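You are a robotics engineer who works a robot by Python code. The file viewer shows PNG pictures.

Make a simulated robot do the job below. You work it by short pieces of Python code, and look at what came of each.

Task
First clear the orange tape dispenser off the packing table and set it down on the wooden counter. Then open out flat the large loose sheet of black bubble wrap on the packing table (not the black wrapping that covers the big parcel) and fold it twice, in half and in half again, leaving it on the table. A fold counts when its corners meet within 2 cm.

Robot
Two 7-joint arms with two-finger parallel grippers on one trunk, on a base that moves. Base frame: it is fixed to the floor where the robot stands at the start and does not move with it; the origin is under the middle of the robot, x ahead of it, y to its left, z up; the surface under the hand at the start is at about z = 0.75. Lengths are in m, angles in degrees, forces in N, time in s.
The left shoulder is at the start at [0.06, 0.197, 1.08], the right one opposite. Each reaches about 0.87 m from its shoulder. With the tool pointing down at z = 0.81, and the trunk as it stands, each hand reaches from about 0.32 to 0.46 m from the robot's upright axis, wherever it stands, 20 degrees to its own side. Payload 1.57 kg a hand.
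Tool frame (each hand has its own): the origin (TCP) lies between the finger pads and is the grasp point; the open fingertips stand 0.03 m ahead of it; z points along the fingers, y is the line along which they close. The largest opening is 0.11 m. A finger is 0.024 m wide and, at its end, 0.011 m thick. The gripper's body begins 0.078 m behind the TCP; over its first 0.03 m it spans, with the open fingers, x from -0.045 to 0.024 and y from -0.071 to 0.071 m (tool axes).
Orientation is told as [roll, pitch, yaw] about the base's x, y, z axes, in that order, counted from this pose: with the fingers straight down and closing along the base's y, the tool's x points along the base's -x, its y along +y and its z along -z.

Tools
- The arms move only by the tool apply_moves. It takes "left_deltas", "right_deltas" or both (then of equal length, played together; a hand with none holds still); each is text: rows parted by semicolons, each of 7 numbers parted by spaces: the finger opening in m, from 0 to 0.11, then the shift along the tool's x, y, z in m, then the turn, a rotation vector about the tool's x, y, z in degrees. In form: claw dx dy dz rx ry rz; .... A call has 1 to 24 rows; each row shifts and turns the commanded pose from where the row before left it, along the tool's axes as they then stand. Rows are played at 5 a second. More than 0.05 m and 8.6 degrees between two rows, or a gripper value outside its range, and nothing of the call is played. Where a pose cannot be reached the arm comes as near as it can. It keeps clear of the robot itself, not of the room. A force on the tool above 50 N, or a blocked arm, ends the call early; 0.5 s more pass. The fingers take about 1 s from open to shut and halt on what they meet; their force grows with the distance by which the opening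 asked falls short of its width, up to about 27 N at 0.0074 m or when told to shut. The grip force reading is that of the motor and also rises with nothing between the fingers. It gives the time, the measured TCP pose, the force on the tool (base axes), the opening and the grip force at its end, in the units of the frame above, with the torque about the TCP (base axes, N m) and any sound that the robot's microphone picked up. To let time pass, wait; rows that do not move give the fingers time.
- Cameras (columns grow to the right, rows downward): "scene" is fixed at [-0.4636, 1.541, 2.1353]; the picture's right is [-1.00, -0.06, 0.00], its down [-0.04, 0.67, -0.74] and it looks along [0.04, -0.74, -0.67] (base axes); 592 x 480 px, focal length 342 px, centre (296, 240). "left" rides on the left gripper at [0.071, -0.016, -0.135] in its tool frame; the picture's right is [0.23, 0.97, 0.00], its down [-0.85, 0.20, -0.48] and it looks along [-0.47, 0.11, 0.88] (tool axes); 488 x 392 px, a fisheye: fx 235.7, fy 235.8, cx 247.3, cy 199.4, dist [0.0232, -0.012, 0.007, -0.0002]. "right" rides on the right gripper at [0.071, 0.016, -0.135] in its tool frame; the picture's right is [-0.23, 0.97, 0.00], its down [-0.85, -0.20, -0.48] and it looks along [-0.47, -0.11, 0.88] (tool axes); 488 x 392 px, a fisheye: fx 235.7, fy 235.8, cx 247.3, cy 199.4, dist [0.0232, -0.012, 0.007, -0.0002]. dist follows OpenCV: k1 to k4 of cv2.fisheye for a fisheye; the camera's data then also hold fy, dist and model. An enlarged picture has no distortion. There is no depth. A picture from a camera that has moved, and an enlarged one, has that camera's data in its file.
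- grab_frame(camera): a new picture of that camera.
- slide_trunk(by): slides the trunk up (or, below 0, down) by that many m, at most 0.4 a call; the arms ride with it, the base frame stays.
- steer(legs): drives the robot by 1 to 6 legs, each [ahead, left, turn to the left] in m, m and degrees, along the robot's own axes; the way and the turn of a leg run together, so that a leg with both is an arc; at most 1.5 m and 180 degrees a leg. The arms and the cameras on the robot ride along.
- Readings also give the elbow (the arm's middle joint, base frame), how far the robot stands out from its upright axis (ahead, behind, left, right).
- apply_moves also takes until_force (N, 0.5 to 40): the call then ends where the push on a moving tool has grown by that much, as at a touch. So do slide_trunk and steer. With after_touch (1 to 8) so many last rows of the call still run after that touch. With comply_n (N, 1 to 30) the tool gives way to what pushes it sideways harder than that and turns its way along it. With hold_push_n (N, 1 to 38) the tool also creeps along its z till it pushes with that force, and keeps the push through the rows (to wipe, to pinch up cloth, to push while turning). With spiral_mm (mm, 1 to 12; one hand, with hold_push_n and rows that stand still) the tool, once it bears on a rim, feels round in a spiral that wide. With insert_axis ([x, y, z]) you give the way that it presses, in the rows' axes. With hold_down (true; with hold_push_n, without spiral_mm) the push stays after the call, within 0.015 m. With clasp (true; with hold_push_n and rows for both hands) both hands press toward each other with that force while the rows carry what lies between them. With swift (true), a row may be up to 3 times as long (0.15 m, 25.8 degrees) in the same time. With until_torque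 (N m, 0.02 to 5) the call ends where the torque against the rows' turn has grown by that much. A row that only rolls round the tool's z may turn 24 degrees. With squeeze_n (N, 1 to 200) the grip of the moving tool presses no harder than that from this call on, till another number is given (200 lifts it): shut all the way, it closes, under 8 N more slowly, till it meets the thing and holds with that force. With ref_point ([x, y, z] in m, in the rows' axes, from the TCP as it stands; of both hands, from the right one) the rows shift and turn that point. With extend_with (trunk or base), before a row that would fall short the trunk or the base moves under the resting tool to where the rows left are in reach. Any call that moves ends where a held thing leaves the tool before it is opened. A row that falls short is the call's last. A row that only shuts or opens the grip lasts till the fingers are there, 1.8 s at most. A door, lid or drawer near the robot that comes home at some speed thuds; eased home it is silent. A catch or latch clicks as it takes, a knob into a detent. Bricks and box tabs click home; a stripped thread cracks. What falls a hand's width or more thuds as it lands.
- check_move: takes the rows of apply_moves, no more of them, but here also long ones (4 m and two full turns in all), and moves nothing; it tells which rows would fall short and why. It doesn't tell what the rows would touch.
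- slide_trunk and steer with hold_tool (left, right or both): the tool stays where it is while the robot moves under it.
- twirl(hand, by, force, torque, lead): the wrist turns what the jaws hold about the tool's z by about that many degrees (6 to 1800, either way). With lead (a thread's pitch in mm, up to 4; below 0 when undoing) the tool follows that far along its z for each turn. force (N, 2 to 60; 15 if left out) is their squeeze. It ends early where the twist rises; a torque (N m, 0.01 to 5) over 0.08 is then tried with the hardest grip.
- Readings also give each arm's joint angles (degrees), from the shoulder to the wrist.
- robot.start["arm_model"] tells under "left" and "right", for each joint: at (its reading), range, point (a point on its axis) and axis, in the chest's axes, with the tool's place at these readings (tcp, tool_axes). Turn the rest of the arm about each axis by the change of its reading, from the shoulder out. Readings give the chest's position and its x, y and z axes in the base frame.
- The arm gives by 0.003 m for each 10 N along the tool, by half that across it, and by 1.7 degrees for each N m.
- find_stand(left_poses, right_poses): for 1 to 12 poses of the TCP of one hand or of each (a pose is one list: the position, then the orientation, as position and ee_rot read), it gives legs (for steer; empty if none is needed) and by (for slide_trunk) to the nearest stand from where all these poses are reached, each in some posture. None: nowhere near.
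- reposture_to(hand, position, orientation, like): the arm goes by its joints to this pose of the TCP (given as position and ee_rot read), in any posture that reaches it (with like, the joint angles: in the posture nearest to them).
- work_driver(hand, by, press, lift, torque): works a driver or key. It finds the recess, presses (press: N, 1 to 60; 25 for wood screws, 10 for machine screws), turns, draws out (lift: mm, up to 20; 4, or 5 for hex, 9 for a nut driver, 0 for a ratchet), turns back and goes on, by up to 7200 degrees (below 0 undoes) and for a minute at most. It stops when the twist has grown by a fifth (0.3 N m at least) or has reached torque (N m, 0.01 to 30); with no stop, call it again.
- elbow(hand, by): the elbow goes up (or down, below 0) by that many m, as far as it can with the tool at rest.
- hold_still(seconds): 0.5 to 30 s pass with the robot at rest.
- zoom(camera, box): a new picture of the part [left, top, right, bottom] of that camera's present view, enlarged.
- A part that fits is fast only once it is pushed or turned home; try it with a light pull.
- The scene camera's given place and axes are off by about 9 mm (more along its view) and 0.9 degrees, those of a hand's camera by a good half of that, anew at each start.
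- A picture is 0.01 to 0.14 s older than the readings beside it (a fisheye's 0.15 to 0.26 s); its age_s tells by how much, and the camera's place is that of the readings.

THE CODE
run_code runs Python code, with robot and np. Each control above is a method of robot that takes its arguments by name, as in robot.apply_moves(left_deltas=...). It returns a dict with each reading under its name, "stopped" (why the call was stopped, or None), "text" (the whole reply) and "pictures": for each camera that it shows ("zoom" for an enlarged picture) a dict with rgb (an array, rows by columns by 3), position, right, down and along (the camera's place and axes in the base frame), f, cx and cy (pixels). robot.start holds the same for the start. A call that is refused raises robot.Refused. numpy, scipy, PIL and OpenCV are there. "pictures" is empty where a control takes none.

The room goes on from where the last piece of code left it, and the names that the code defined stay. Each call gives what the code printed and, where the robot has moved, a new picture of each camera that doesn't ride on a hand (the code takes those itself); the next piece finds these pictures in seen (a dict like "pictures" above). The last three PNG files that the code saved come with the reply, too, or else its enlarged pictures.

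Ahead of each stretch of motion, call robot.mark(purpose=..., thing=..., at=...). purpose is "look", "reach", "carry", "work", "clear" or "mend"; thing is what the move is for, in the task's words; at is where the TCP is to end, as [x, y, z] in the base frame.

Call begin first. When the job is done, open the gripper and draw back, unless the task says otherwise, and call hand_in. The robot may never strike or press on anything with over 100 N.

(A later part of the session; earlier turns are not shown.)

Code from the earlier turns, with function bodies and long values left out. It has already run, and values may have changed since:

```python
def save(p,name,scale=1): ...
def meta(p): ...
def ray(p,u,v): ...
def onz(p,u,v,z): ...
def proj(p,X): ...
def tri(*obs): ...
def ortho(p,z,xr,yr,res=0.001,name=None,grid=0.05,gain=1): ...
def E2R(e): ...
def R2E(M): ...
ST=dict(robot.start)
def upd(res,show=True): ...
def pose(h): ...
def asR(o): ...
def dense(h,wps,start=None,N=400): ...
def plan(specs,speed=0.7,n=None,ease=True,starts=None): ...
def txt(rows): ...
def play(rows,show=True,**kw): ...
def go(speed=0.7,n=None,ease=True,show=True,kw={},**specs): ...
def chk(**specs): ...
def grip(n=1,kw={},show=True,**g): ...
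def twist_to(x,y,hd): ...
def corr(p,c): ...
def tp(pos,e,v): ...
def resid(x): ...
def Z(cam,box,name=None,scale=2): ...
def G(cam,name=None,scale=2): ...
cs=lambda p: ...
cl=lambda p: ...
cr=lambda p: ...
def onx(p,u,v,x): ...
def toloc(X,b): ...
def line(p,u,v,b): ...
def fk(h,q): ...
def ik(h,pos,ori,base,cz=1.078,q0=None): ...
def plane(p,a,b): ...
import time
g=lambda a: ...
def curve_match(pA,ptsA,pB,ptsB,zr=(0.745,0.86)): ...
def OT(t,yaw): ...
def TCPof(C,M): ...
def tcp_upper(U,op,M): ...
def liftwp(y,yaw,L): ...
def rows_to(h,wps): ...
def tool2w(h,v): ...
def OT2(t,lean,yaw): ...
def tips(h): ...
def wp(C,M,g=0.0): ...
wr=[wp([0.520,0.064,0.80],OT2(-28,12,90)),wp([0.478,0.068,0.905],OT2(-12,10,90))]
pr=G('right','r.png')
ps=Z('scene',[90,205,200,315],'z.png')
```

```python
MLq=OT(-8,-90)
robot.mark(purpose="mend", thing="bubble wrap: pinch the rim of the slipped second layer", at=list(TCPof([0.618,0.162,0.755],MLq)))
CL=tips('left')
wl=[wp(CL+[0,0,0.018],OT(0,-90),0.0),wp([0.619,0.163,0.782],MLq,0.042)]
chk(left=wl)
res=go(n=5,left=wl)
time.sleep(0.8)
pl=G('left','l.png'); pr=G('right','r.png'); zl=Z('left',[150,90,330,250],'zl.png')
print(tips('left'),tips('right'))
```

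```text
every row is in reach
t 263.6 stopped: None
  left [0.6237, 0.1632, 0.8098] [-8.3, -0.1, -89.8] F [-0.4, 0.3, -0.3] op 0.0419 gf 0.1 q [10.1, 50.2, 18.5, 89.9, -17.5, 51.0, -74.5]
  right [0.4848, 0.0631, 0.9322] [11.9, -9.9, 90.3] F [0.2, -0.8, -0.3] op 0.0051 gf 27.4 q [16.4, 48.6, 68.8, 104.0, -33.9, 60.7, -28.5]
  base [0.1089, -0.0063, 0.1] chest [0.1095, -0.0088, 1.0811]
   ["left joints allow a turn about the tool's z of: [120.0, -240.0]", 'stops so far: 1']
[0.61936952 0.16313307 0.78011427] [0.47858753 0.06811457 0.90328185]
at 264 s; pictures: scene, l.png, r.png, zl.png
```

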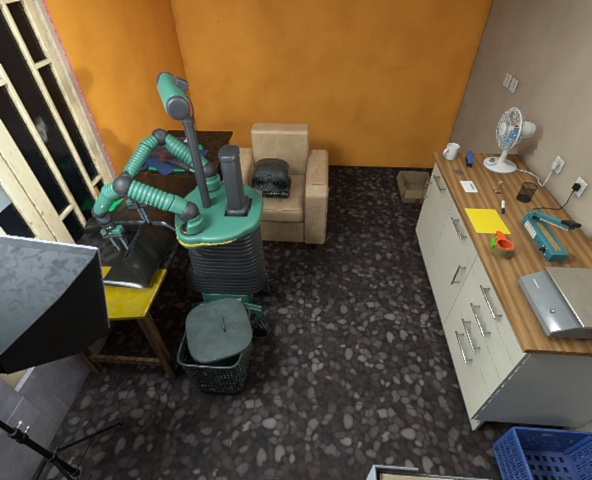

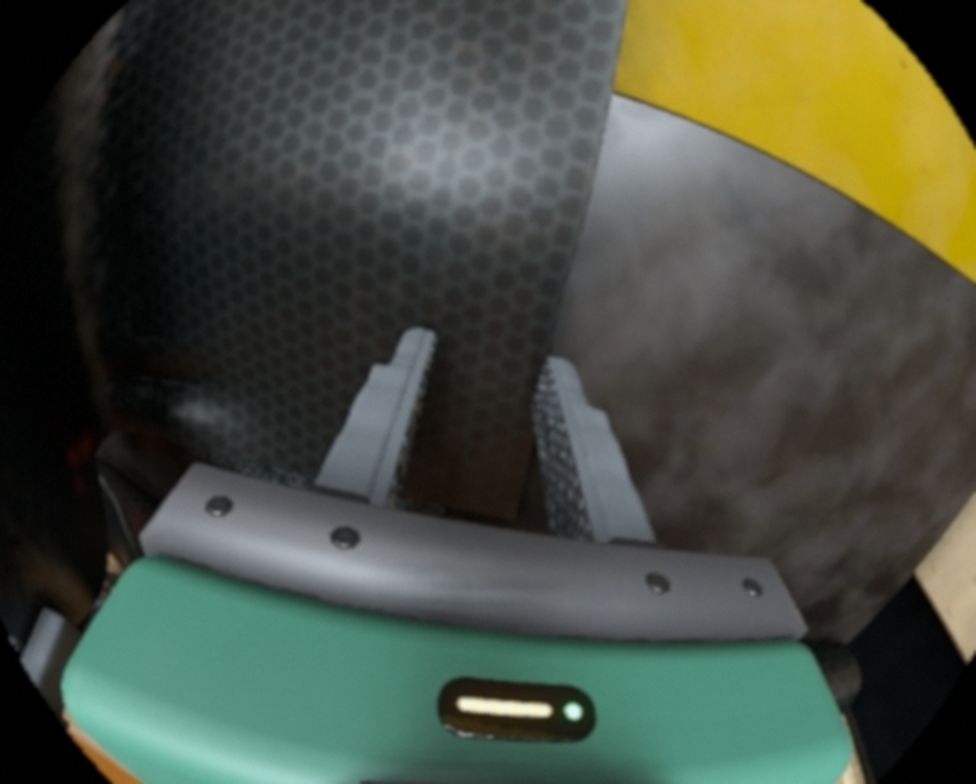

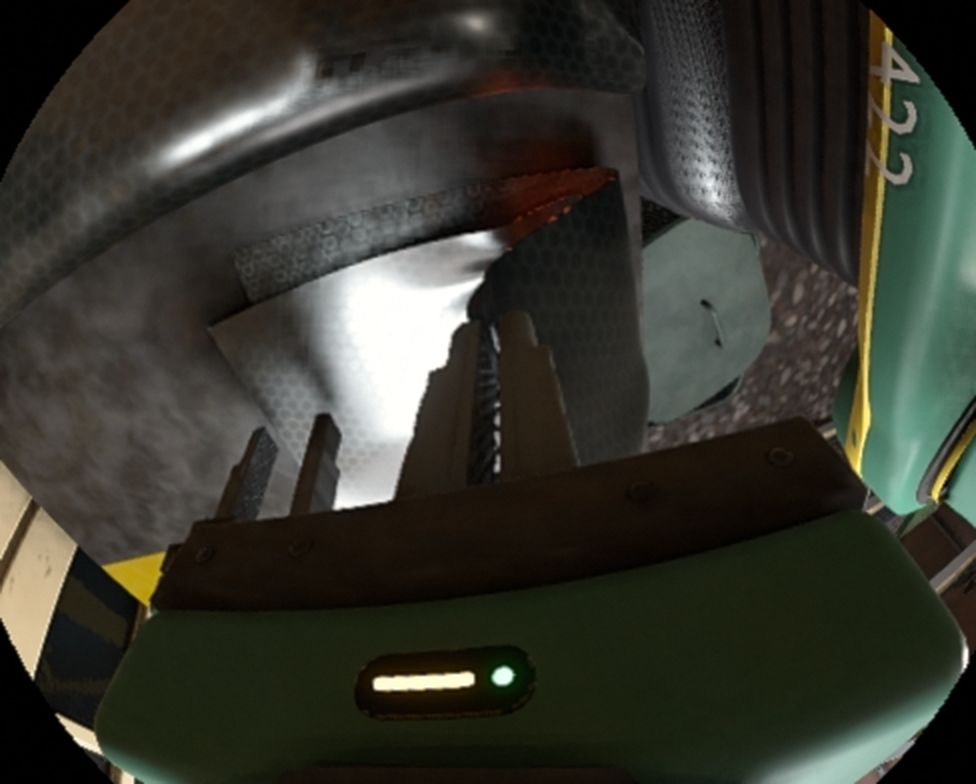

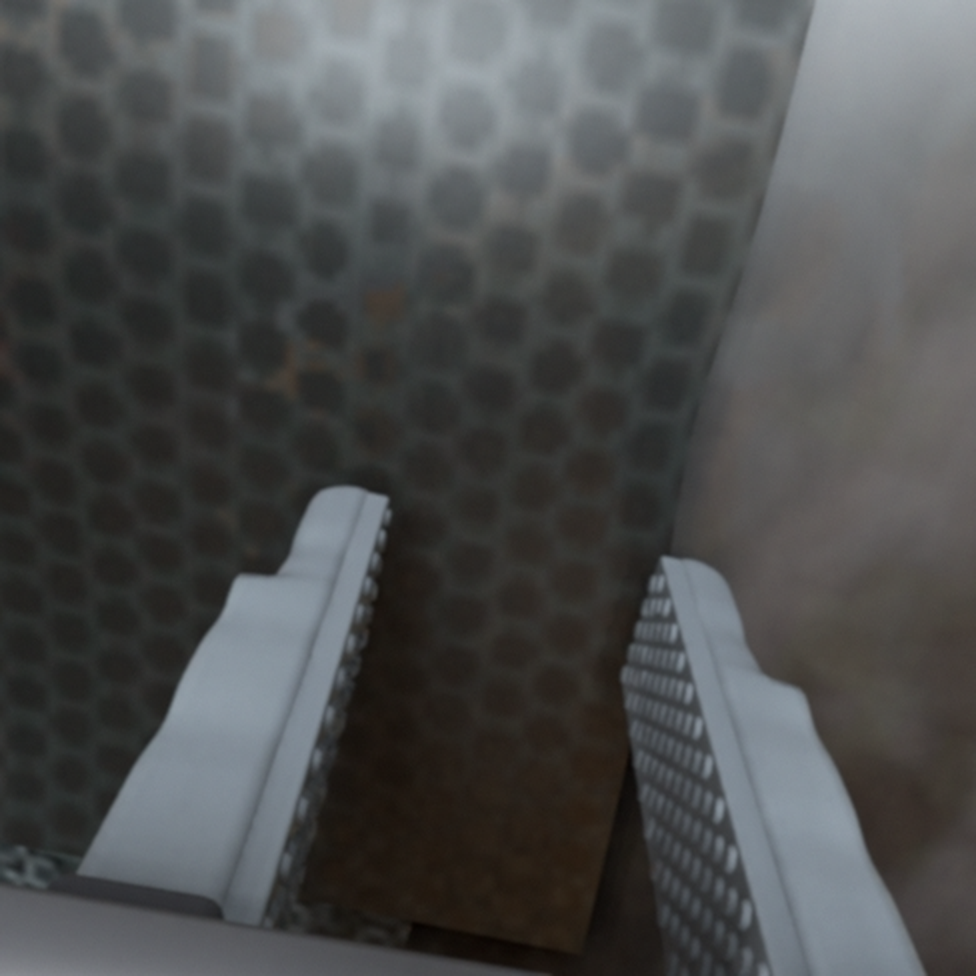

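```python
print('L1',onz(pr,233/2,251/2,0.753),onz(pr,480/2,183/2,0.753))
print('L2',onz(pr,207/2,327/2,0.755),onz(pr,300/2,465/2,0.755), tri((pr,207/2,327/2),(zl,583/2,953/2)))
for u,v in [(812,10),(740,300),(676,530),(630,770),(583,953)]: print(onz(zl,u/2,v/2,0.757).round(4))
print('L1 far edge in left cam',onz(zl,412/2,925/2,0.753))
zr=Z('right',[90,75,325,255],'zr.png')
```

```text
L1 [0.60956438 0.03185526 0.753     ] [0.44534452 0.03982098 0.753     ]
L2 [0.65069574 0.07359835 0.755     ] [0.64167908 0.2140621  0.755     ] (array([0.6526, 0.0739, 0.7534]), [0.001, 0.001])
[0.6407 0.2521 0.757 ]
[0.6433 0.2121 0.757 ]
[0.6447 0.1729 0.757 ]
[0.6503 0.1235 0.757 ]
[0.6531 0.0764 0.757 ]
L1 far edge in left cam [0.61618056 0.06767332 0.753     ]
at 264 s; pictures: zr.png
```

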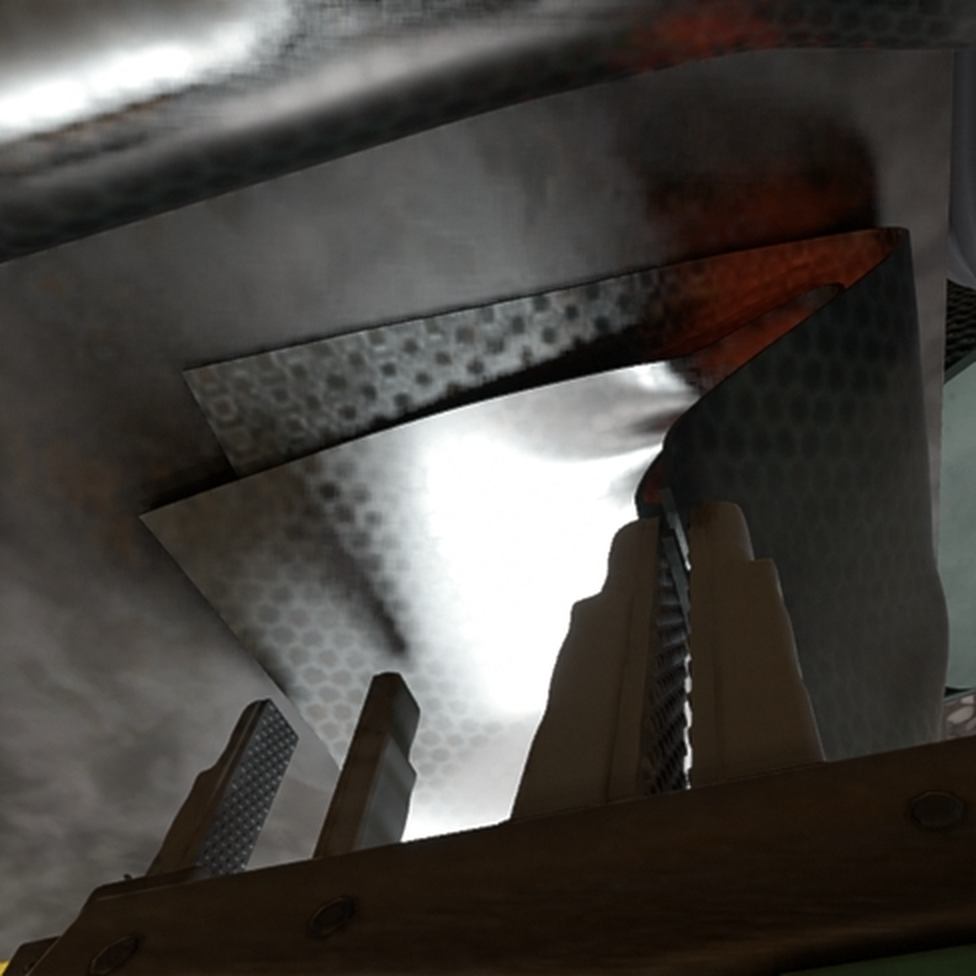

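```python
MLq=OT(-8,-90); nq=MLq[:,1]; print(nq)
UN=np.array([0.6215,0.132,0.7565])    # near finger's inner tip edge
def tipc(U,op,n): return np.array(U)+n*op/2
wl=[wp(tipc(UN+[0,0,0.008],0.038,nq),MLq,0.038)]
chk(left=wl+[wp(tipc(UN,0.008,nq),MLq,0.008)])
robot.mark(purpose="mend", thing="bubble wrap: pinch the rim of the slipped second layer", at=list(TCPof(tipc(UN,0.008,nq),MLq)))
res=go(n=4,left=wl,show=False)
res=go(n=3,ease=False,kw=dict(until_force=3),left=[wp(tipc(UN+[0,0,-0.005],0.038,nq),MLq,0.038)])
time.sleep(0.5)
C=tips('left'); print(C,'near',C-nq*0.019,'far',C+nq*0.019)
pl=G('left','l.png'); pr=G('right','r.png'); zl=Z('left',[170,120,330,270],'zl.png')
```

```text
[ 9.90268069e-01  2.22044605e-16 -1.39173101e-01]
every row is in reach
t 266.4 stopped: stopped in row 3 (left hand): the force on the tool changed by as much as was asked; the commanded pose now lies on the row's line, as far along as the tool got
  left [0.6452, 0.1314, 0.784] [-7.9, -0.1, -90.2] F [0.0, -0.3, -0.2] op 0.0384 gf 0.0 q [5.4, 56.7, 18.0, 82.2, -18.1, 51.8, -72.1]
  right [0.4848, 0.0629, 0.9321] [11.9, -9.9, 90.3] F [-0.2, 0.1, 1.1] op 0.0051 gf 26.6 q [16.4, 48.6, 68.8, 104.0, -33.9, 60.7, -28.6]
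  base [0.1088, -0.0063, 0.1] chest [0.1094, -0.0091, 1.081]
   ["left joints allow a turn about the tool's z of: [120.0, -180.0]", 'stops so far: 1', "stopped in row 3 (left hand): the force on the tool changed by as much as was asked; the commanded pose now lies on the row's line, as far along as the tool got"]
[0.64107651 0.13136253 0.75428476] near [0.62226141 0.13136253 0.75692905] far [0.6598916  0.13136253 0.75164047]
at 267 s; pictures: scene, l.png, r.png, zl.png
```

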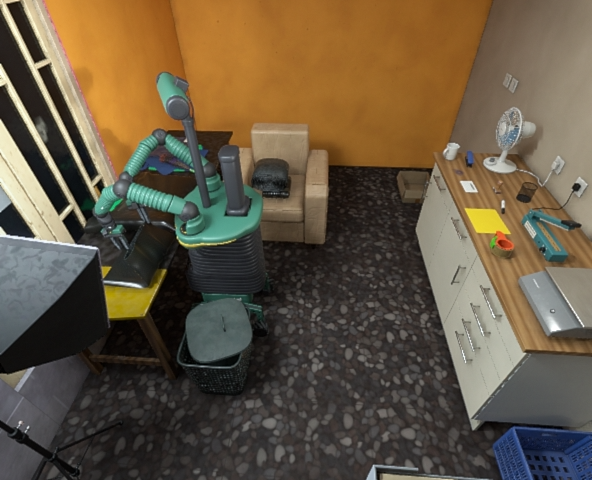

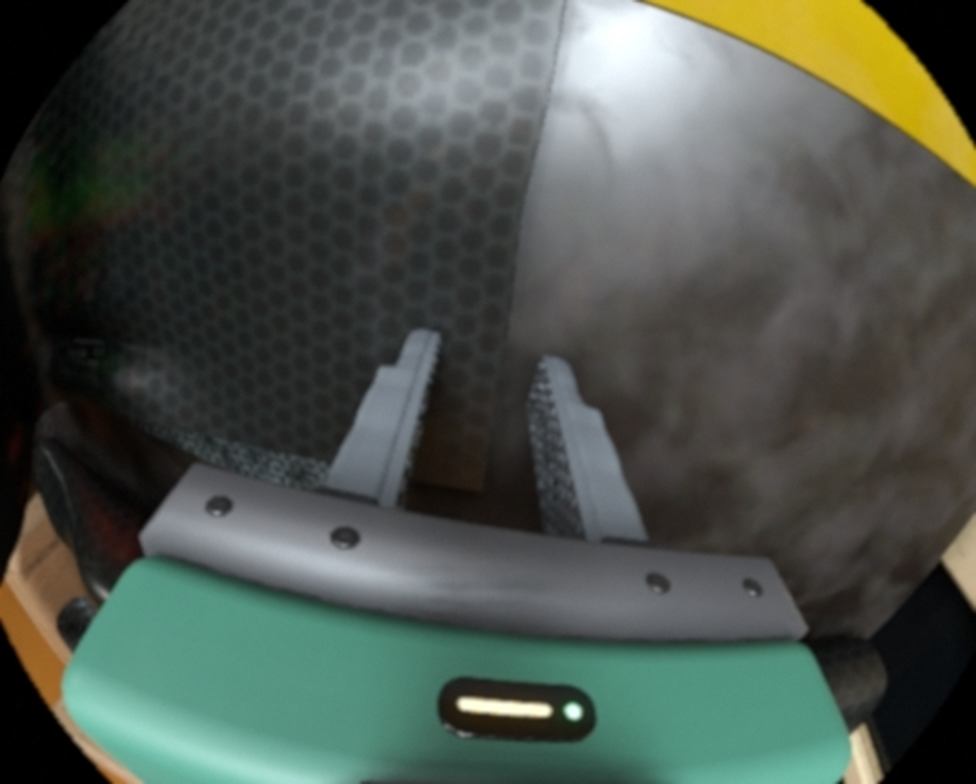

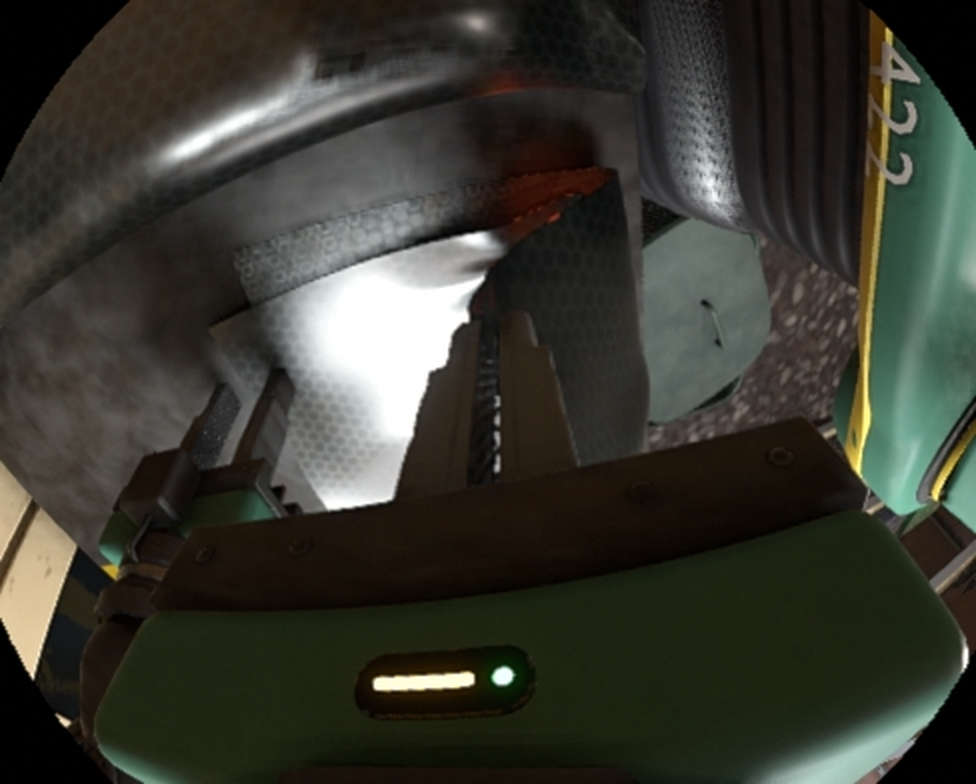

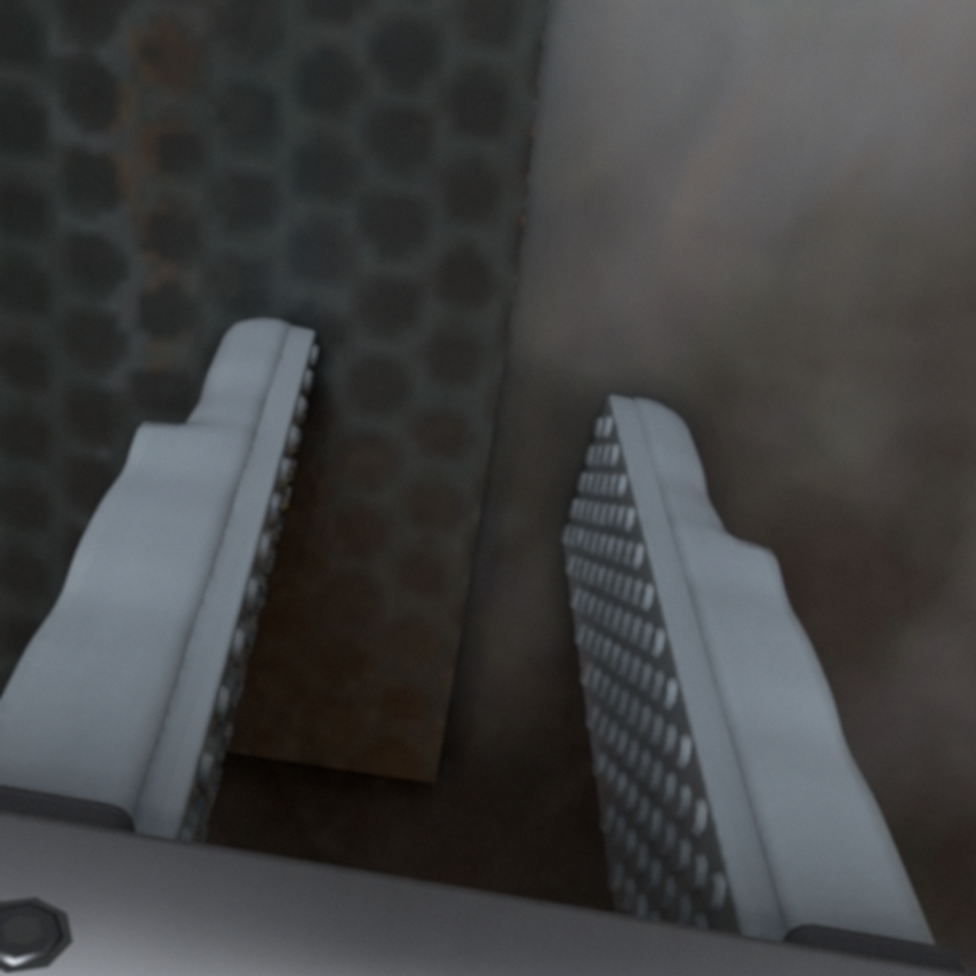

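```python
C=tips('left'); U0=C-nq*0.019+np.array([0,0,-0.002])
def pw(op,t,g=None):
    M=OT(t,-90); return wp(tipc(U0,op,M[:,1]),M,op if g is None else g)
wl=[pw(0.035,-9),pw(0.030,-11),pw(0.025,-13.5),pw(0.020,-15),pw(0.015,-15),pw(0.010,-15),pw(0.007,-15,0.005),pw(0.007,-15,0.002)]
res=play({'left':rows_to('left',wl)})
time.sleep(0.6)
pl=G('left','l.png'); pr=G('right','r.png'); zl=Z('left',[170,110,330,260],'zl.png'); print(tips('left'))
```

```text
t 273.2 stopped: None
  left [0.6328, 0.1323, 0.7837] [-15.0, 0.3, -89.5] F [-1.1, -0.5, 2.1] op 0.0043 gf 7.3 q [5.2, 60.1, 18.4, 76.1, -16.4, 61.4, -73.2]
  right [0.4846, 0.0629, 0.9323] [11.9, -9.9, 90.3] F [1.0, 0.2, 0.5] op 0.0051 gf 26.9 q [16.4, 48.6, 68.8, 104.0, -33.9, 60.7, -28.5]
  base [0.1089, -0.0063, 0.1] chest [0.1093, -0.0091, 1.0811]
   ["left joints allow a turn about the tool's z of: [120.0, -180.0]", 'stops so far: 1']
[0.6250344  0.13238396 0.75472262]
at 273 s; pictures: scene, l.png, r.png, zl.png
```

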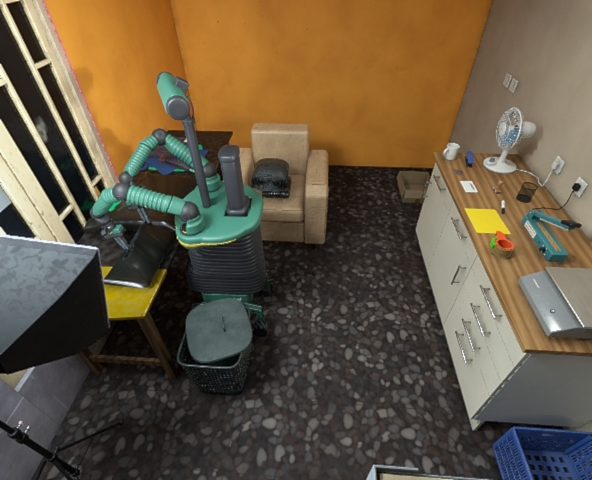

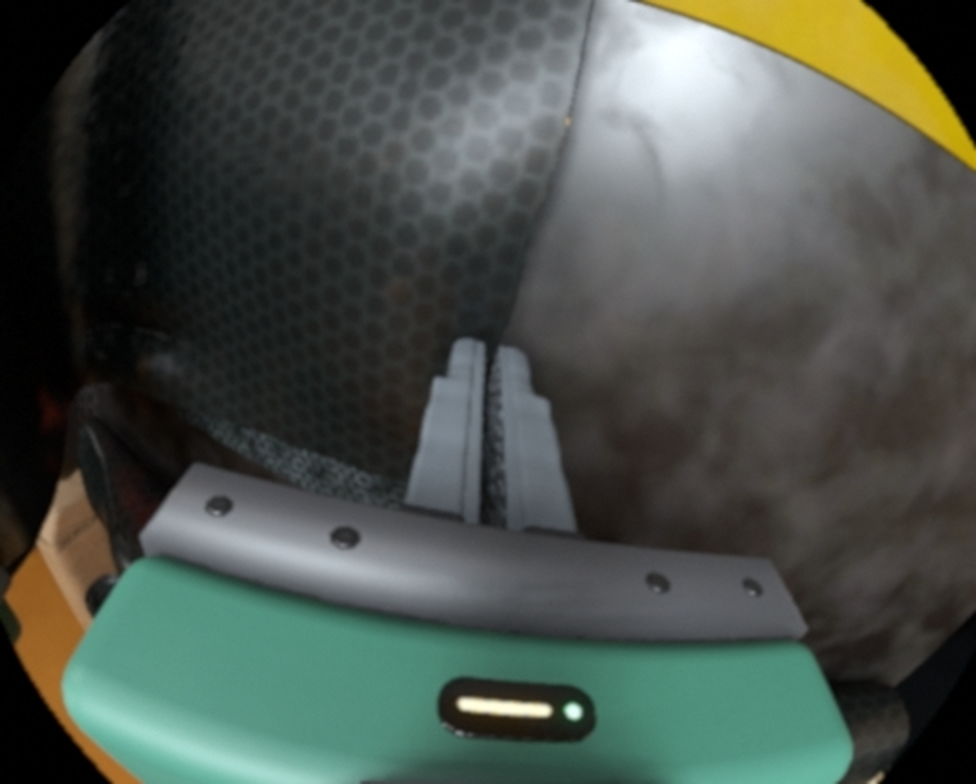

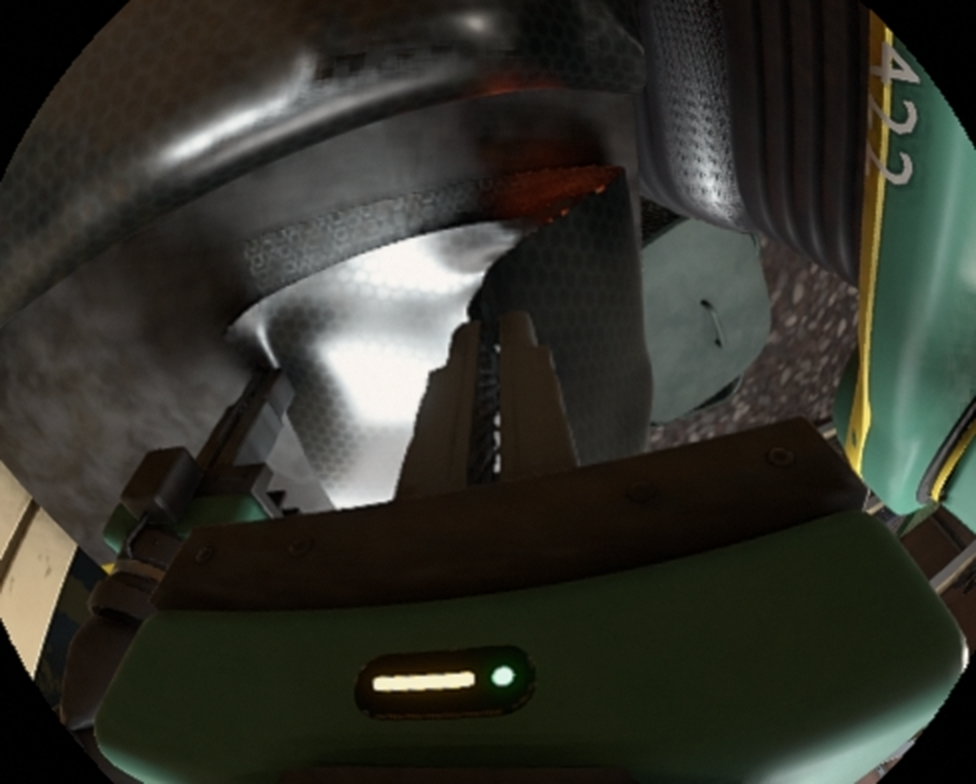

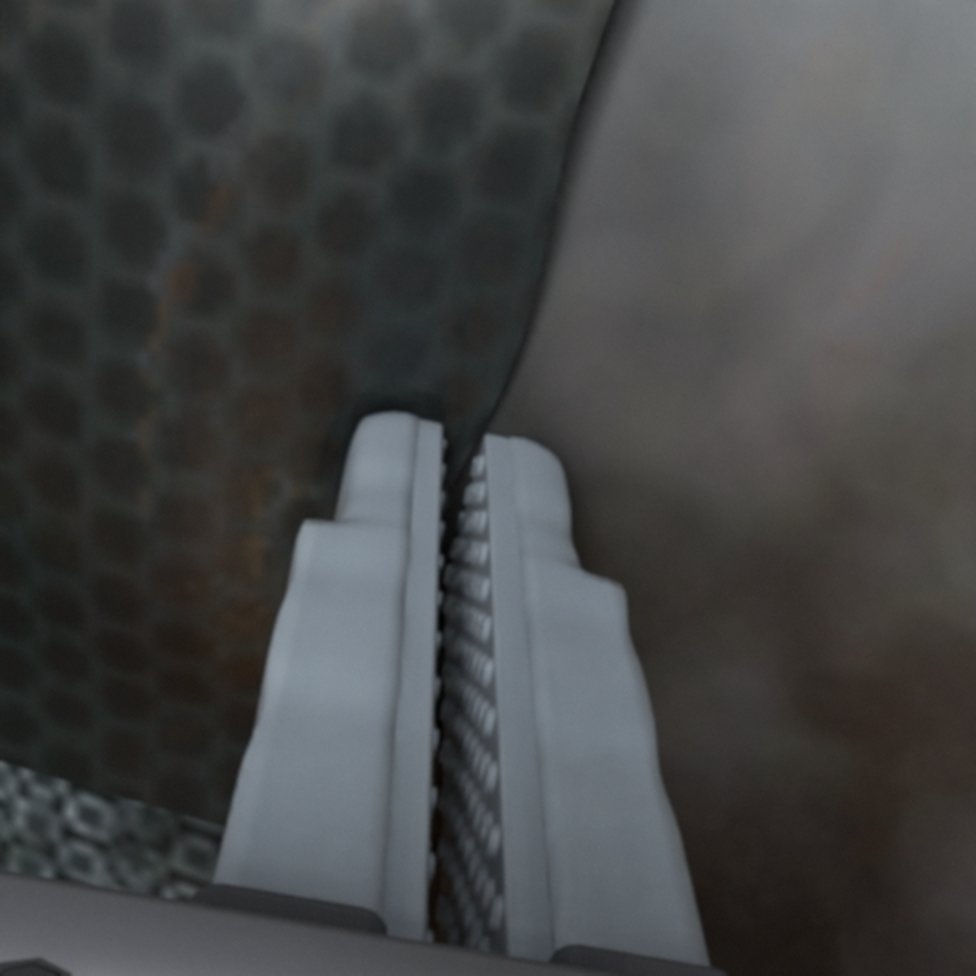

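```python
print(pose('left'),pose('right'),tips('left'),tips('right'))
pl=G('left','l.png'); pr=G('right','r.png'); ps=Z('scene',[90,205,200,315],'s.png')
```

```text
(array([0.6328, 0.1323, 0.7837]), array([[-0.00872642,  0.96587722, -0.25885332],
       [ 0.99994822,  0.0097843 ,  0.00279877],
       [ 0.00523596, -0.2588155 , -0.96591259]])) (array([0.4846, 0.0629, 0.9323]), array([[ 0.005158  , -0.97830994, -0.20708223],
       [-0.98509582, -0.04057545,  0.16715219],
       [-0.1719291 ,  0.20313367, -0.96393833]])) [0.6250344  0.13238396 0.75472262] [0.47838753 0.06791457 0.90338185]
at 273 s; pictures: l.png, r.png, s.png
```

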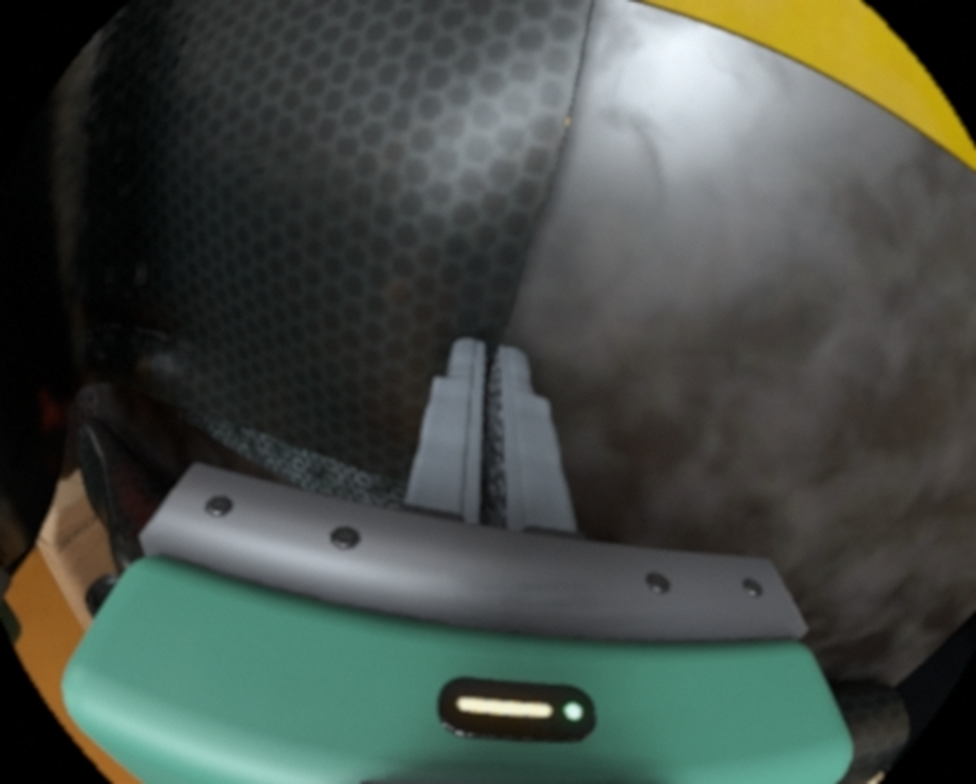

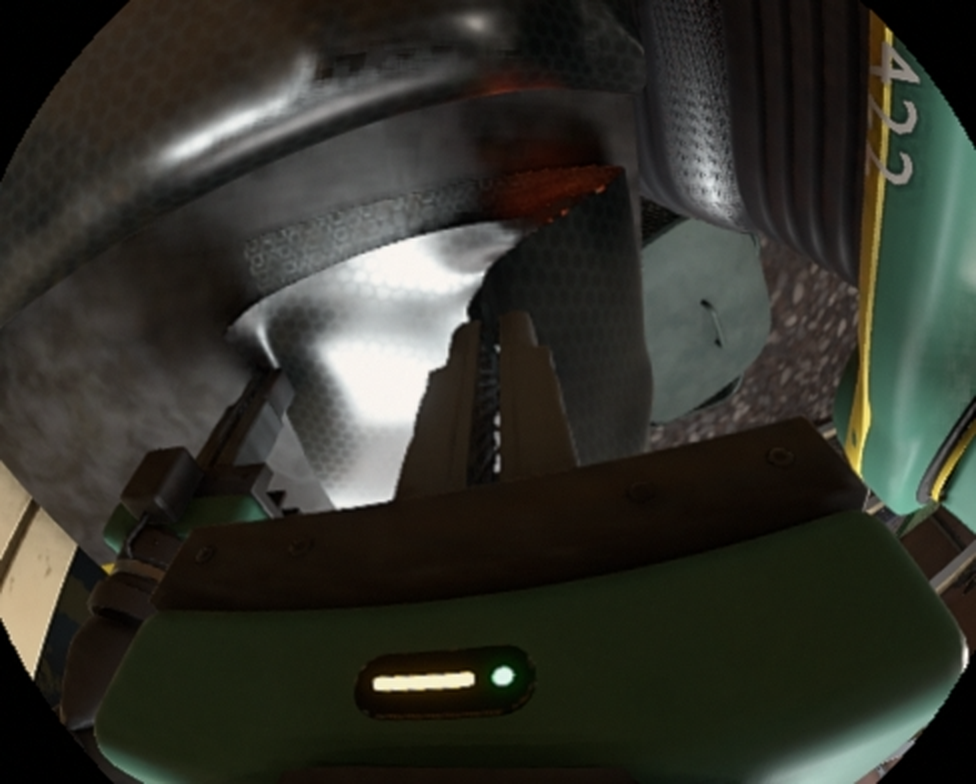

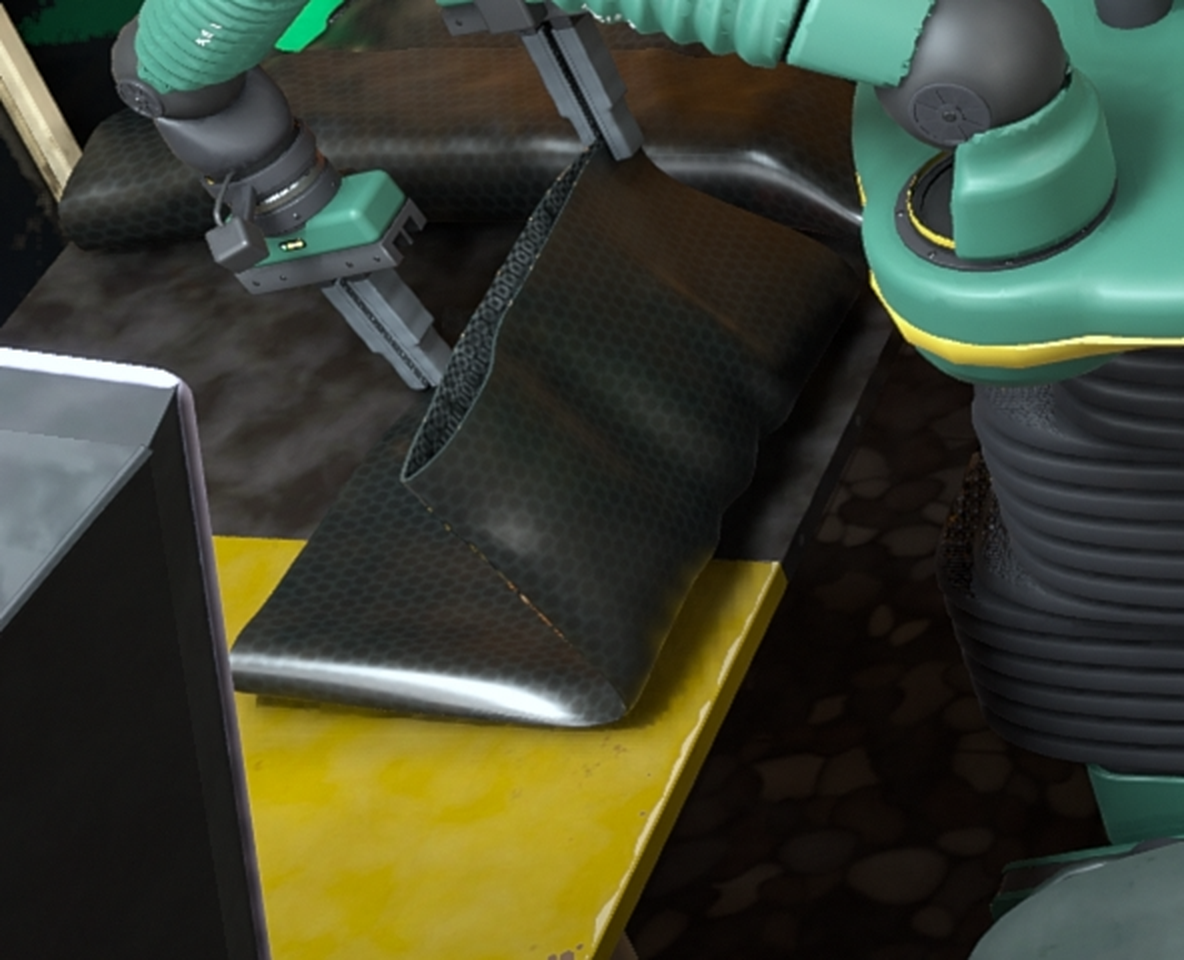

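```python
zl=Z('left',[205,140,295,270],'l.png'); zr=Z('right',[95,100,195,220],'r.png'); zr2=Z('right',[95,70,335,260],'r2.png')
```

```text
at 273 s; pictures: l.png, r.png, r2.png
```

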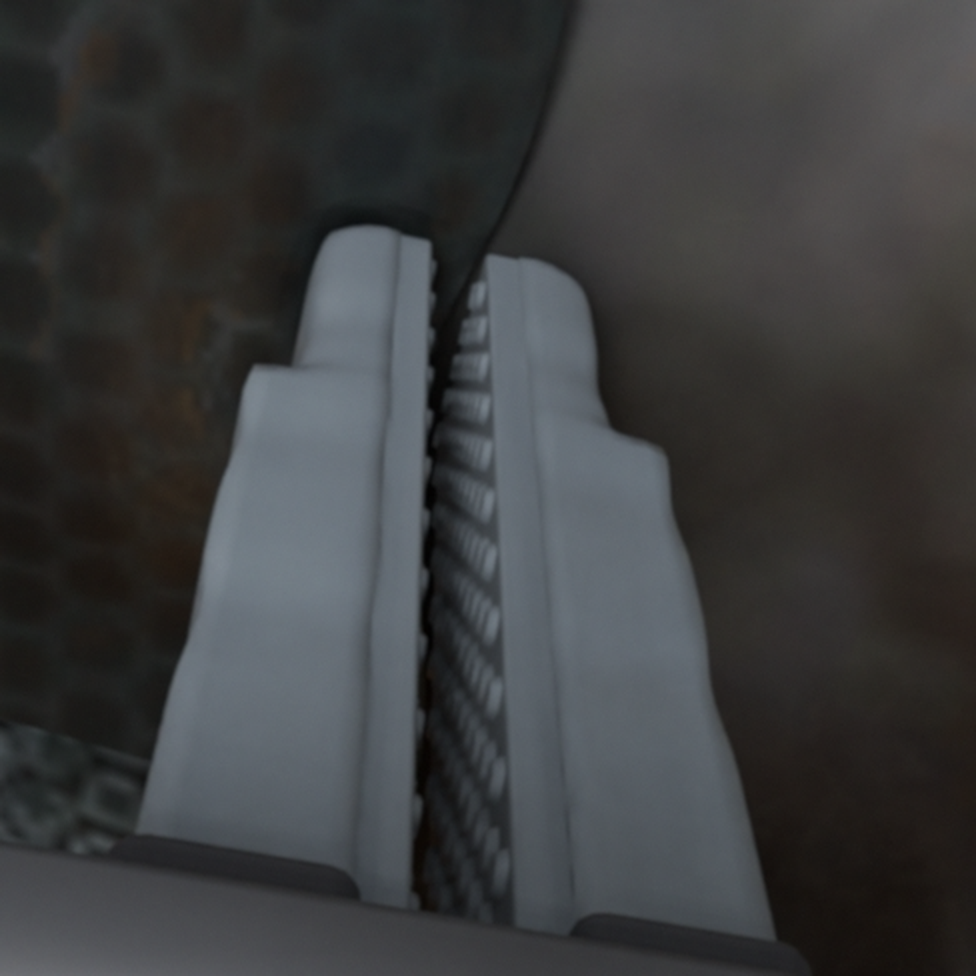

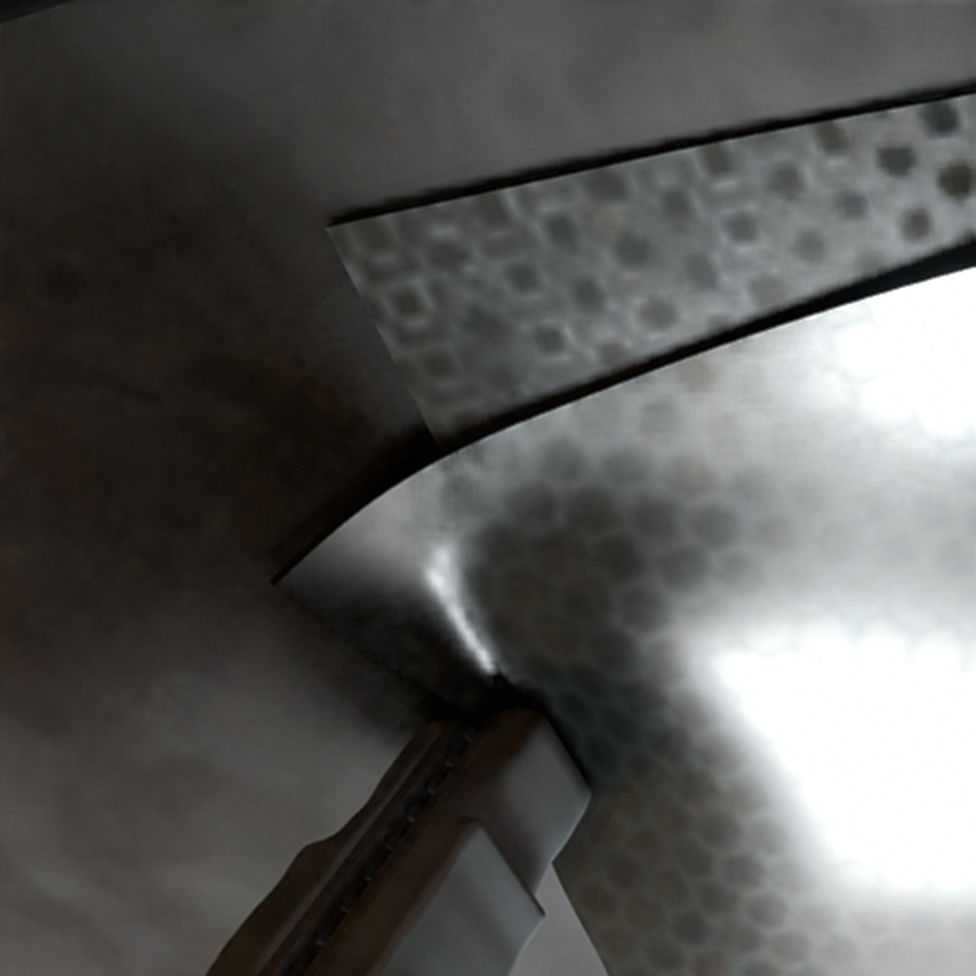

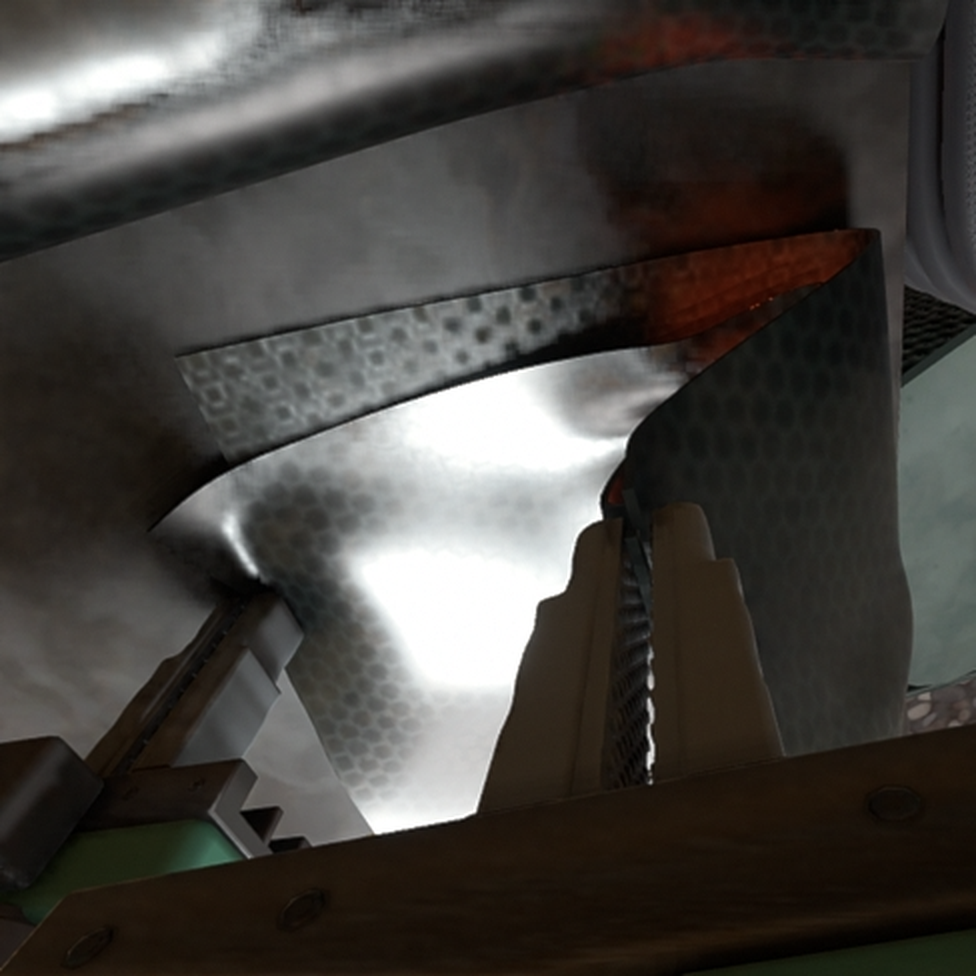

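```python
robot.mark(purpose="mend",thing="slipped far corner of the bubble wrap sheet",at=[0.633,0.132,0.792])
res=grip(2,left=0.0)
print(ST['left_opening'],ST['left_finger_force'])
if ST['left_opening']>0.0015:
    p,M=pose('left')
    res=play({'left':rows_to('left',[(p+np.array([0,0,0.004]),asR(M),0.0),(p+np.array([0,0,0.009]),asR(M),0.0)])})
time.sleep(0.6)
zl=Z('left',[185,110,315,270],'l.png'); zr=Z('right',[95,100,195,220],'r.png')
```

```text
t 278.6 stopped: None
  left [0.6328, 0.1323, 0.7837] [-15.0, 0.3, -89.5] F [-0.6, 0.8, 1.9] op 0.0043 gf 7.5 q [5.2, 60.1, 18.4, 76.1, -16.4, 61.4, -73.2]
  right [0.4846, 0.0629, 0.9323] [11.9, -9.9, 90.3] F [0.2, 0.1, -0.2] op 0.0051 gf 26.6 q [16.4, 48.6, 68.8, 104.0, -33.9, 60.7, -28.5]
  base [0.1089, -0.0063, 0.1] chest [0.1093, -0.009, 1.0811]
   ["left joints allow a turn about the tool's z of: [120.0, -180.0]", 'stops so far: 1']
0.0043 7.5
t 279.4 stopped: None
  left [0.6329, 0.1322, 0.7927] [-15.0, 0.3, -89.5] F [0.4, 0.0, 0.7] op 0.0037 gf 4.4 q [5.2, 59.2, 18.6, 76.3, -16.2, 62.1, -73.2]
  right [0.4846, 0.0629, 0.9323] [11.9, -9.9, 90.3] F [-0.3, 0.4, 0.5] op 0.0051 gf 27.2 q [16.4, 48.6, 68.9, 104.0, -33.9, 60.7, -28.5]
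  base [0.1089, -0.0063, 0.1] chest [0.1093, -0.0091, 1.0811]
   ["left joints allow a turn about the tool's z of: [120.0, -190.0]", 'stops so far: 1']
at 280 s; pictures: scene, l.png, r.png
```

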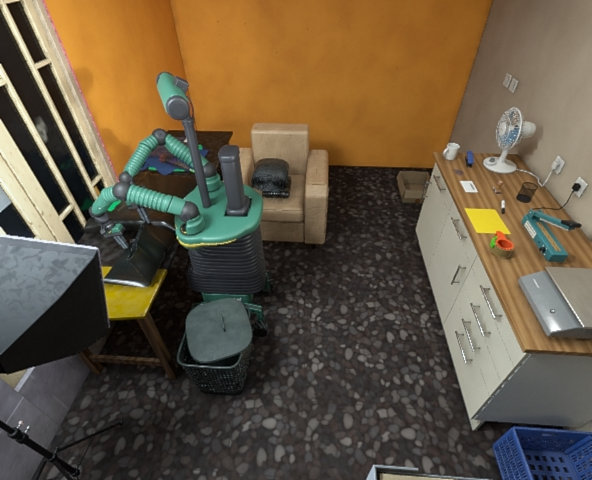

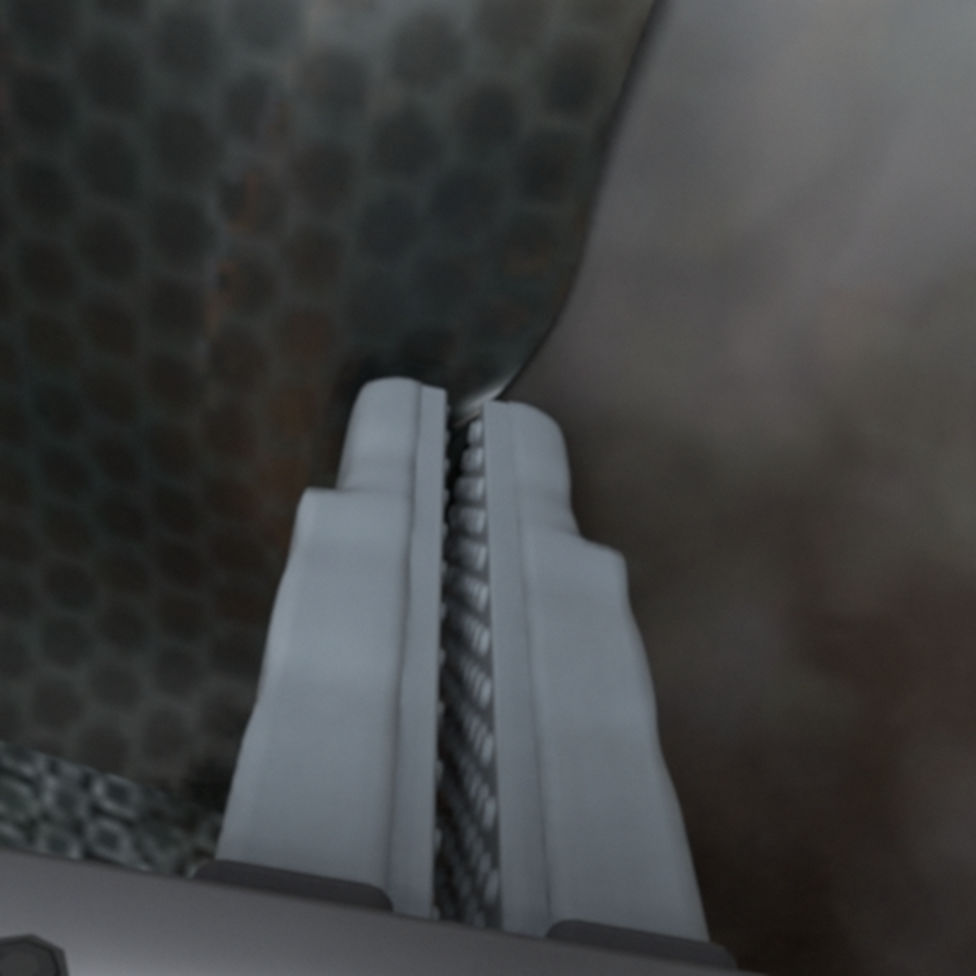

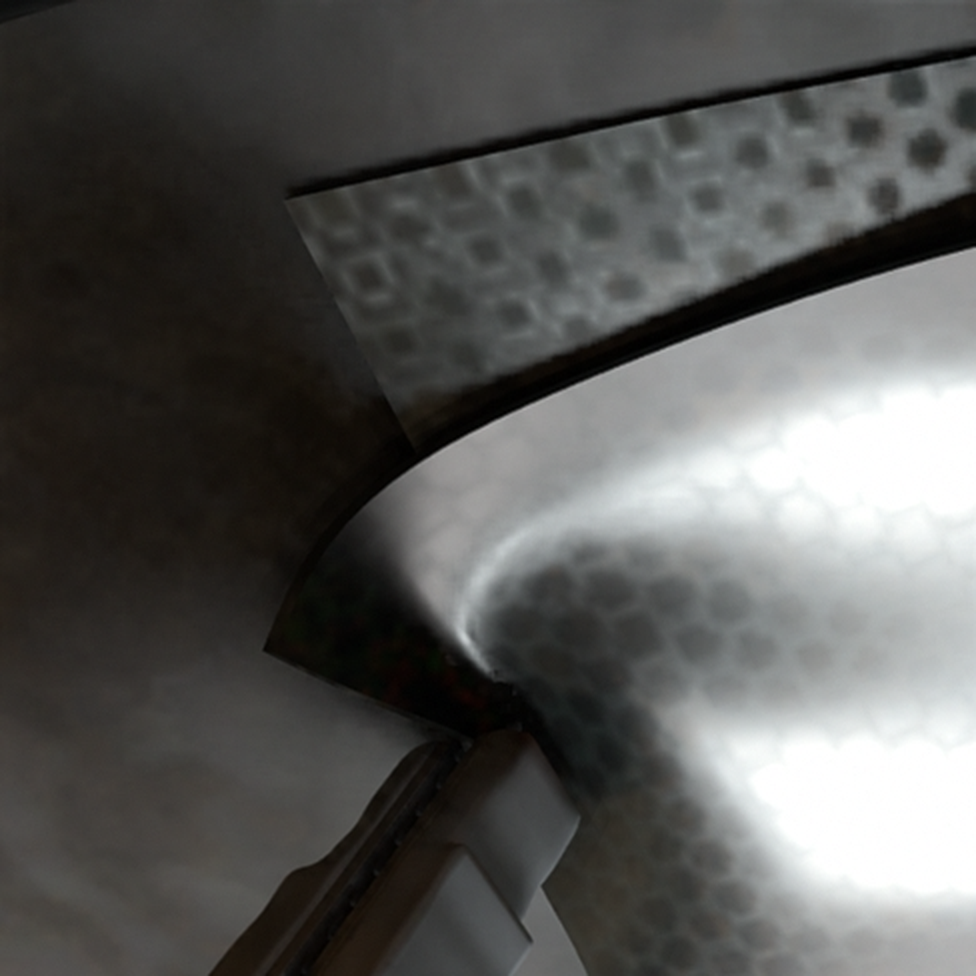

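```python
print('L1 corner',onz(zr,285/2,198/2,0.753))
print('L1 edge',onz(zr,970/2,55/2,0.753), 'L1 far edge',onz(zr,413/2,450/2,0.753))
for z in (0.751,0.756,0.762): print('L2 corner',z,onz(zr,265/2,650/2,z),'apex',onz(zr,497/2,678/2,z+0.006))
print(tips('left'))
print(zr['rgb'].shape)
zr2=Z('right',[95,70,335,260],'r2.png'); pl=G('left','l.png'); ps=Z('scene',[90,205,200,315],'s.png')
print(ST['text'])
```

```text
L1 corner [0.60606328 0.02349535 0.753     ]
L1 edge [0.49143953 0.02930793 0.753     ] L1 far edge [0.60900623 0.0682276  0.753     ]
L2 corner 0.751 [0.65418379 0.09776409 0.751     ] apex [0.61612754 0.11393462 0.757     ]
L2 corner 0.756 [0.65153896 0.09572058 0.756     ] apex [0.61407376 0.11157556 0.762     ]
L2 corner 0.762 [0.64836517 0.09326837 0.762     ] apex [0.61160924 0.10874469 0.768     ]
[0.6251344  0.13228396 0.76372262]
(488, 488, 3)
time: 279.4
left_position: [0.6329, 0.1322, 0.7927]
left_ee_rot: [-15.0, 0.3, -89.5]
left_contact_force: [0.4, 0.0, 0.7]
left_moment: [-0.02, 0.02, 0.0]
left_opening: 0.0037
left_finger_force: 4.4
left_joint angles: [5.2, 59.2, 18.6, 76.3, -16.2, 62.1, -73.2]
left_elbow: [0.4504, 0.2028, 1.2127]
right_position: [0.4846, 0.0629, 0.9323]
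right_ee_rot: [11.9, -9.9, 90.3]
right_contact_force: [-0.3, 0.4, 0.5]
right_moment: [-0.02, 0.0, 0.03]
right_opening: 0.0051
right_finger_force: 27.2
right_joint angles: [16.4, 48.6, 68.9, 104.0, -33.9, 60.7, -28.5]
right_elbow: [0.4102, -0.2421, 1.2788]
left joints allow a turn about the tool's z of: [120.0, -190.0]
trunk travel left (down, up): [-0.577, 0.413]
robot x, y, heading: [0.1089, -0.0063, 0.1]
stands out: [0.642, 0.313, 0.304, 0.298]
chest position: [0.1093, -0.0091, 1.0811]
chest axes: [[1.0, 0.0004, -0.0026], [-0.0004, 1.0, -0.0004], [0.0026, 0.0004, 1.0]]
stops so far: 1
at 280 s; pictures: r2.png, l.png, s.png
```

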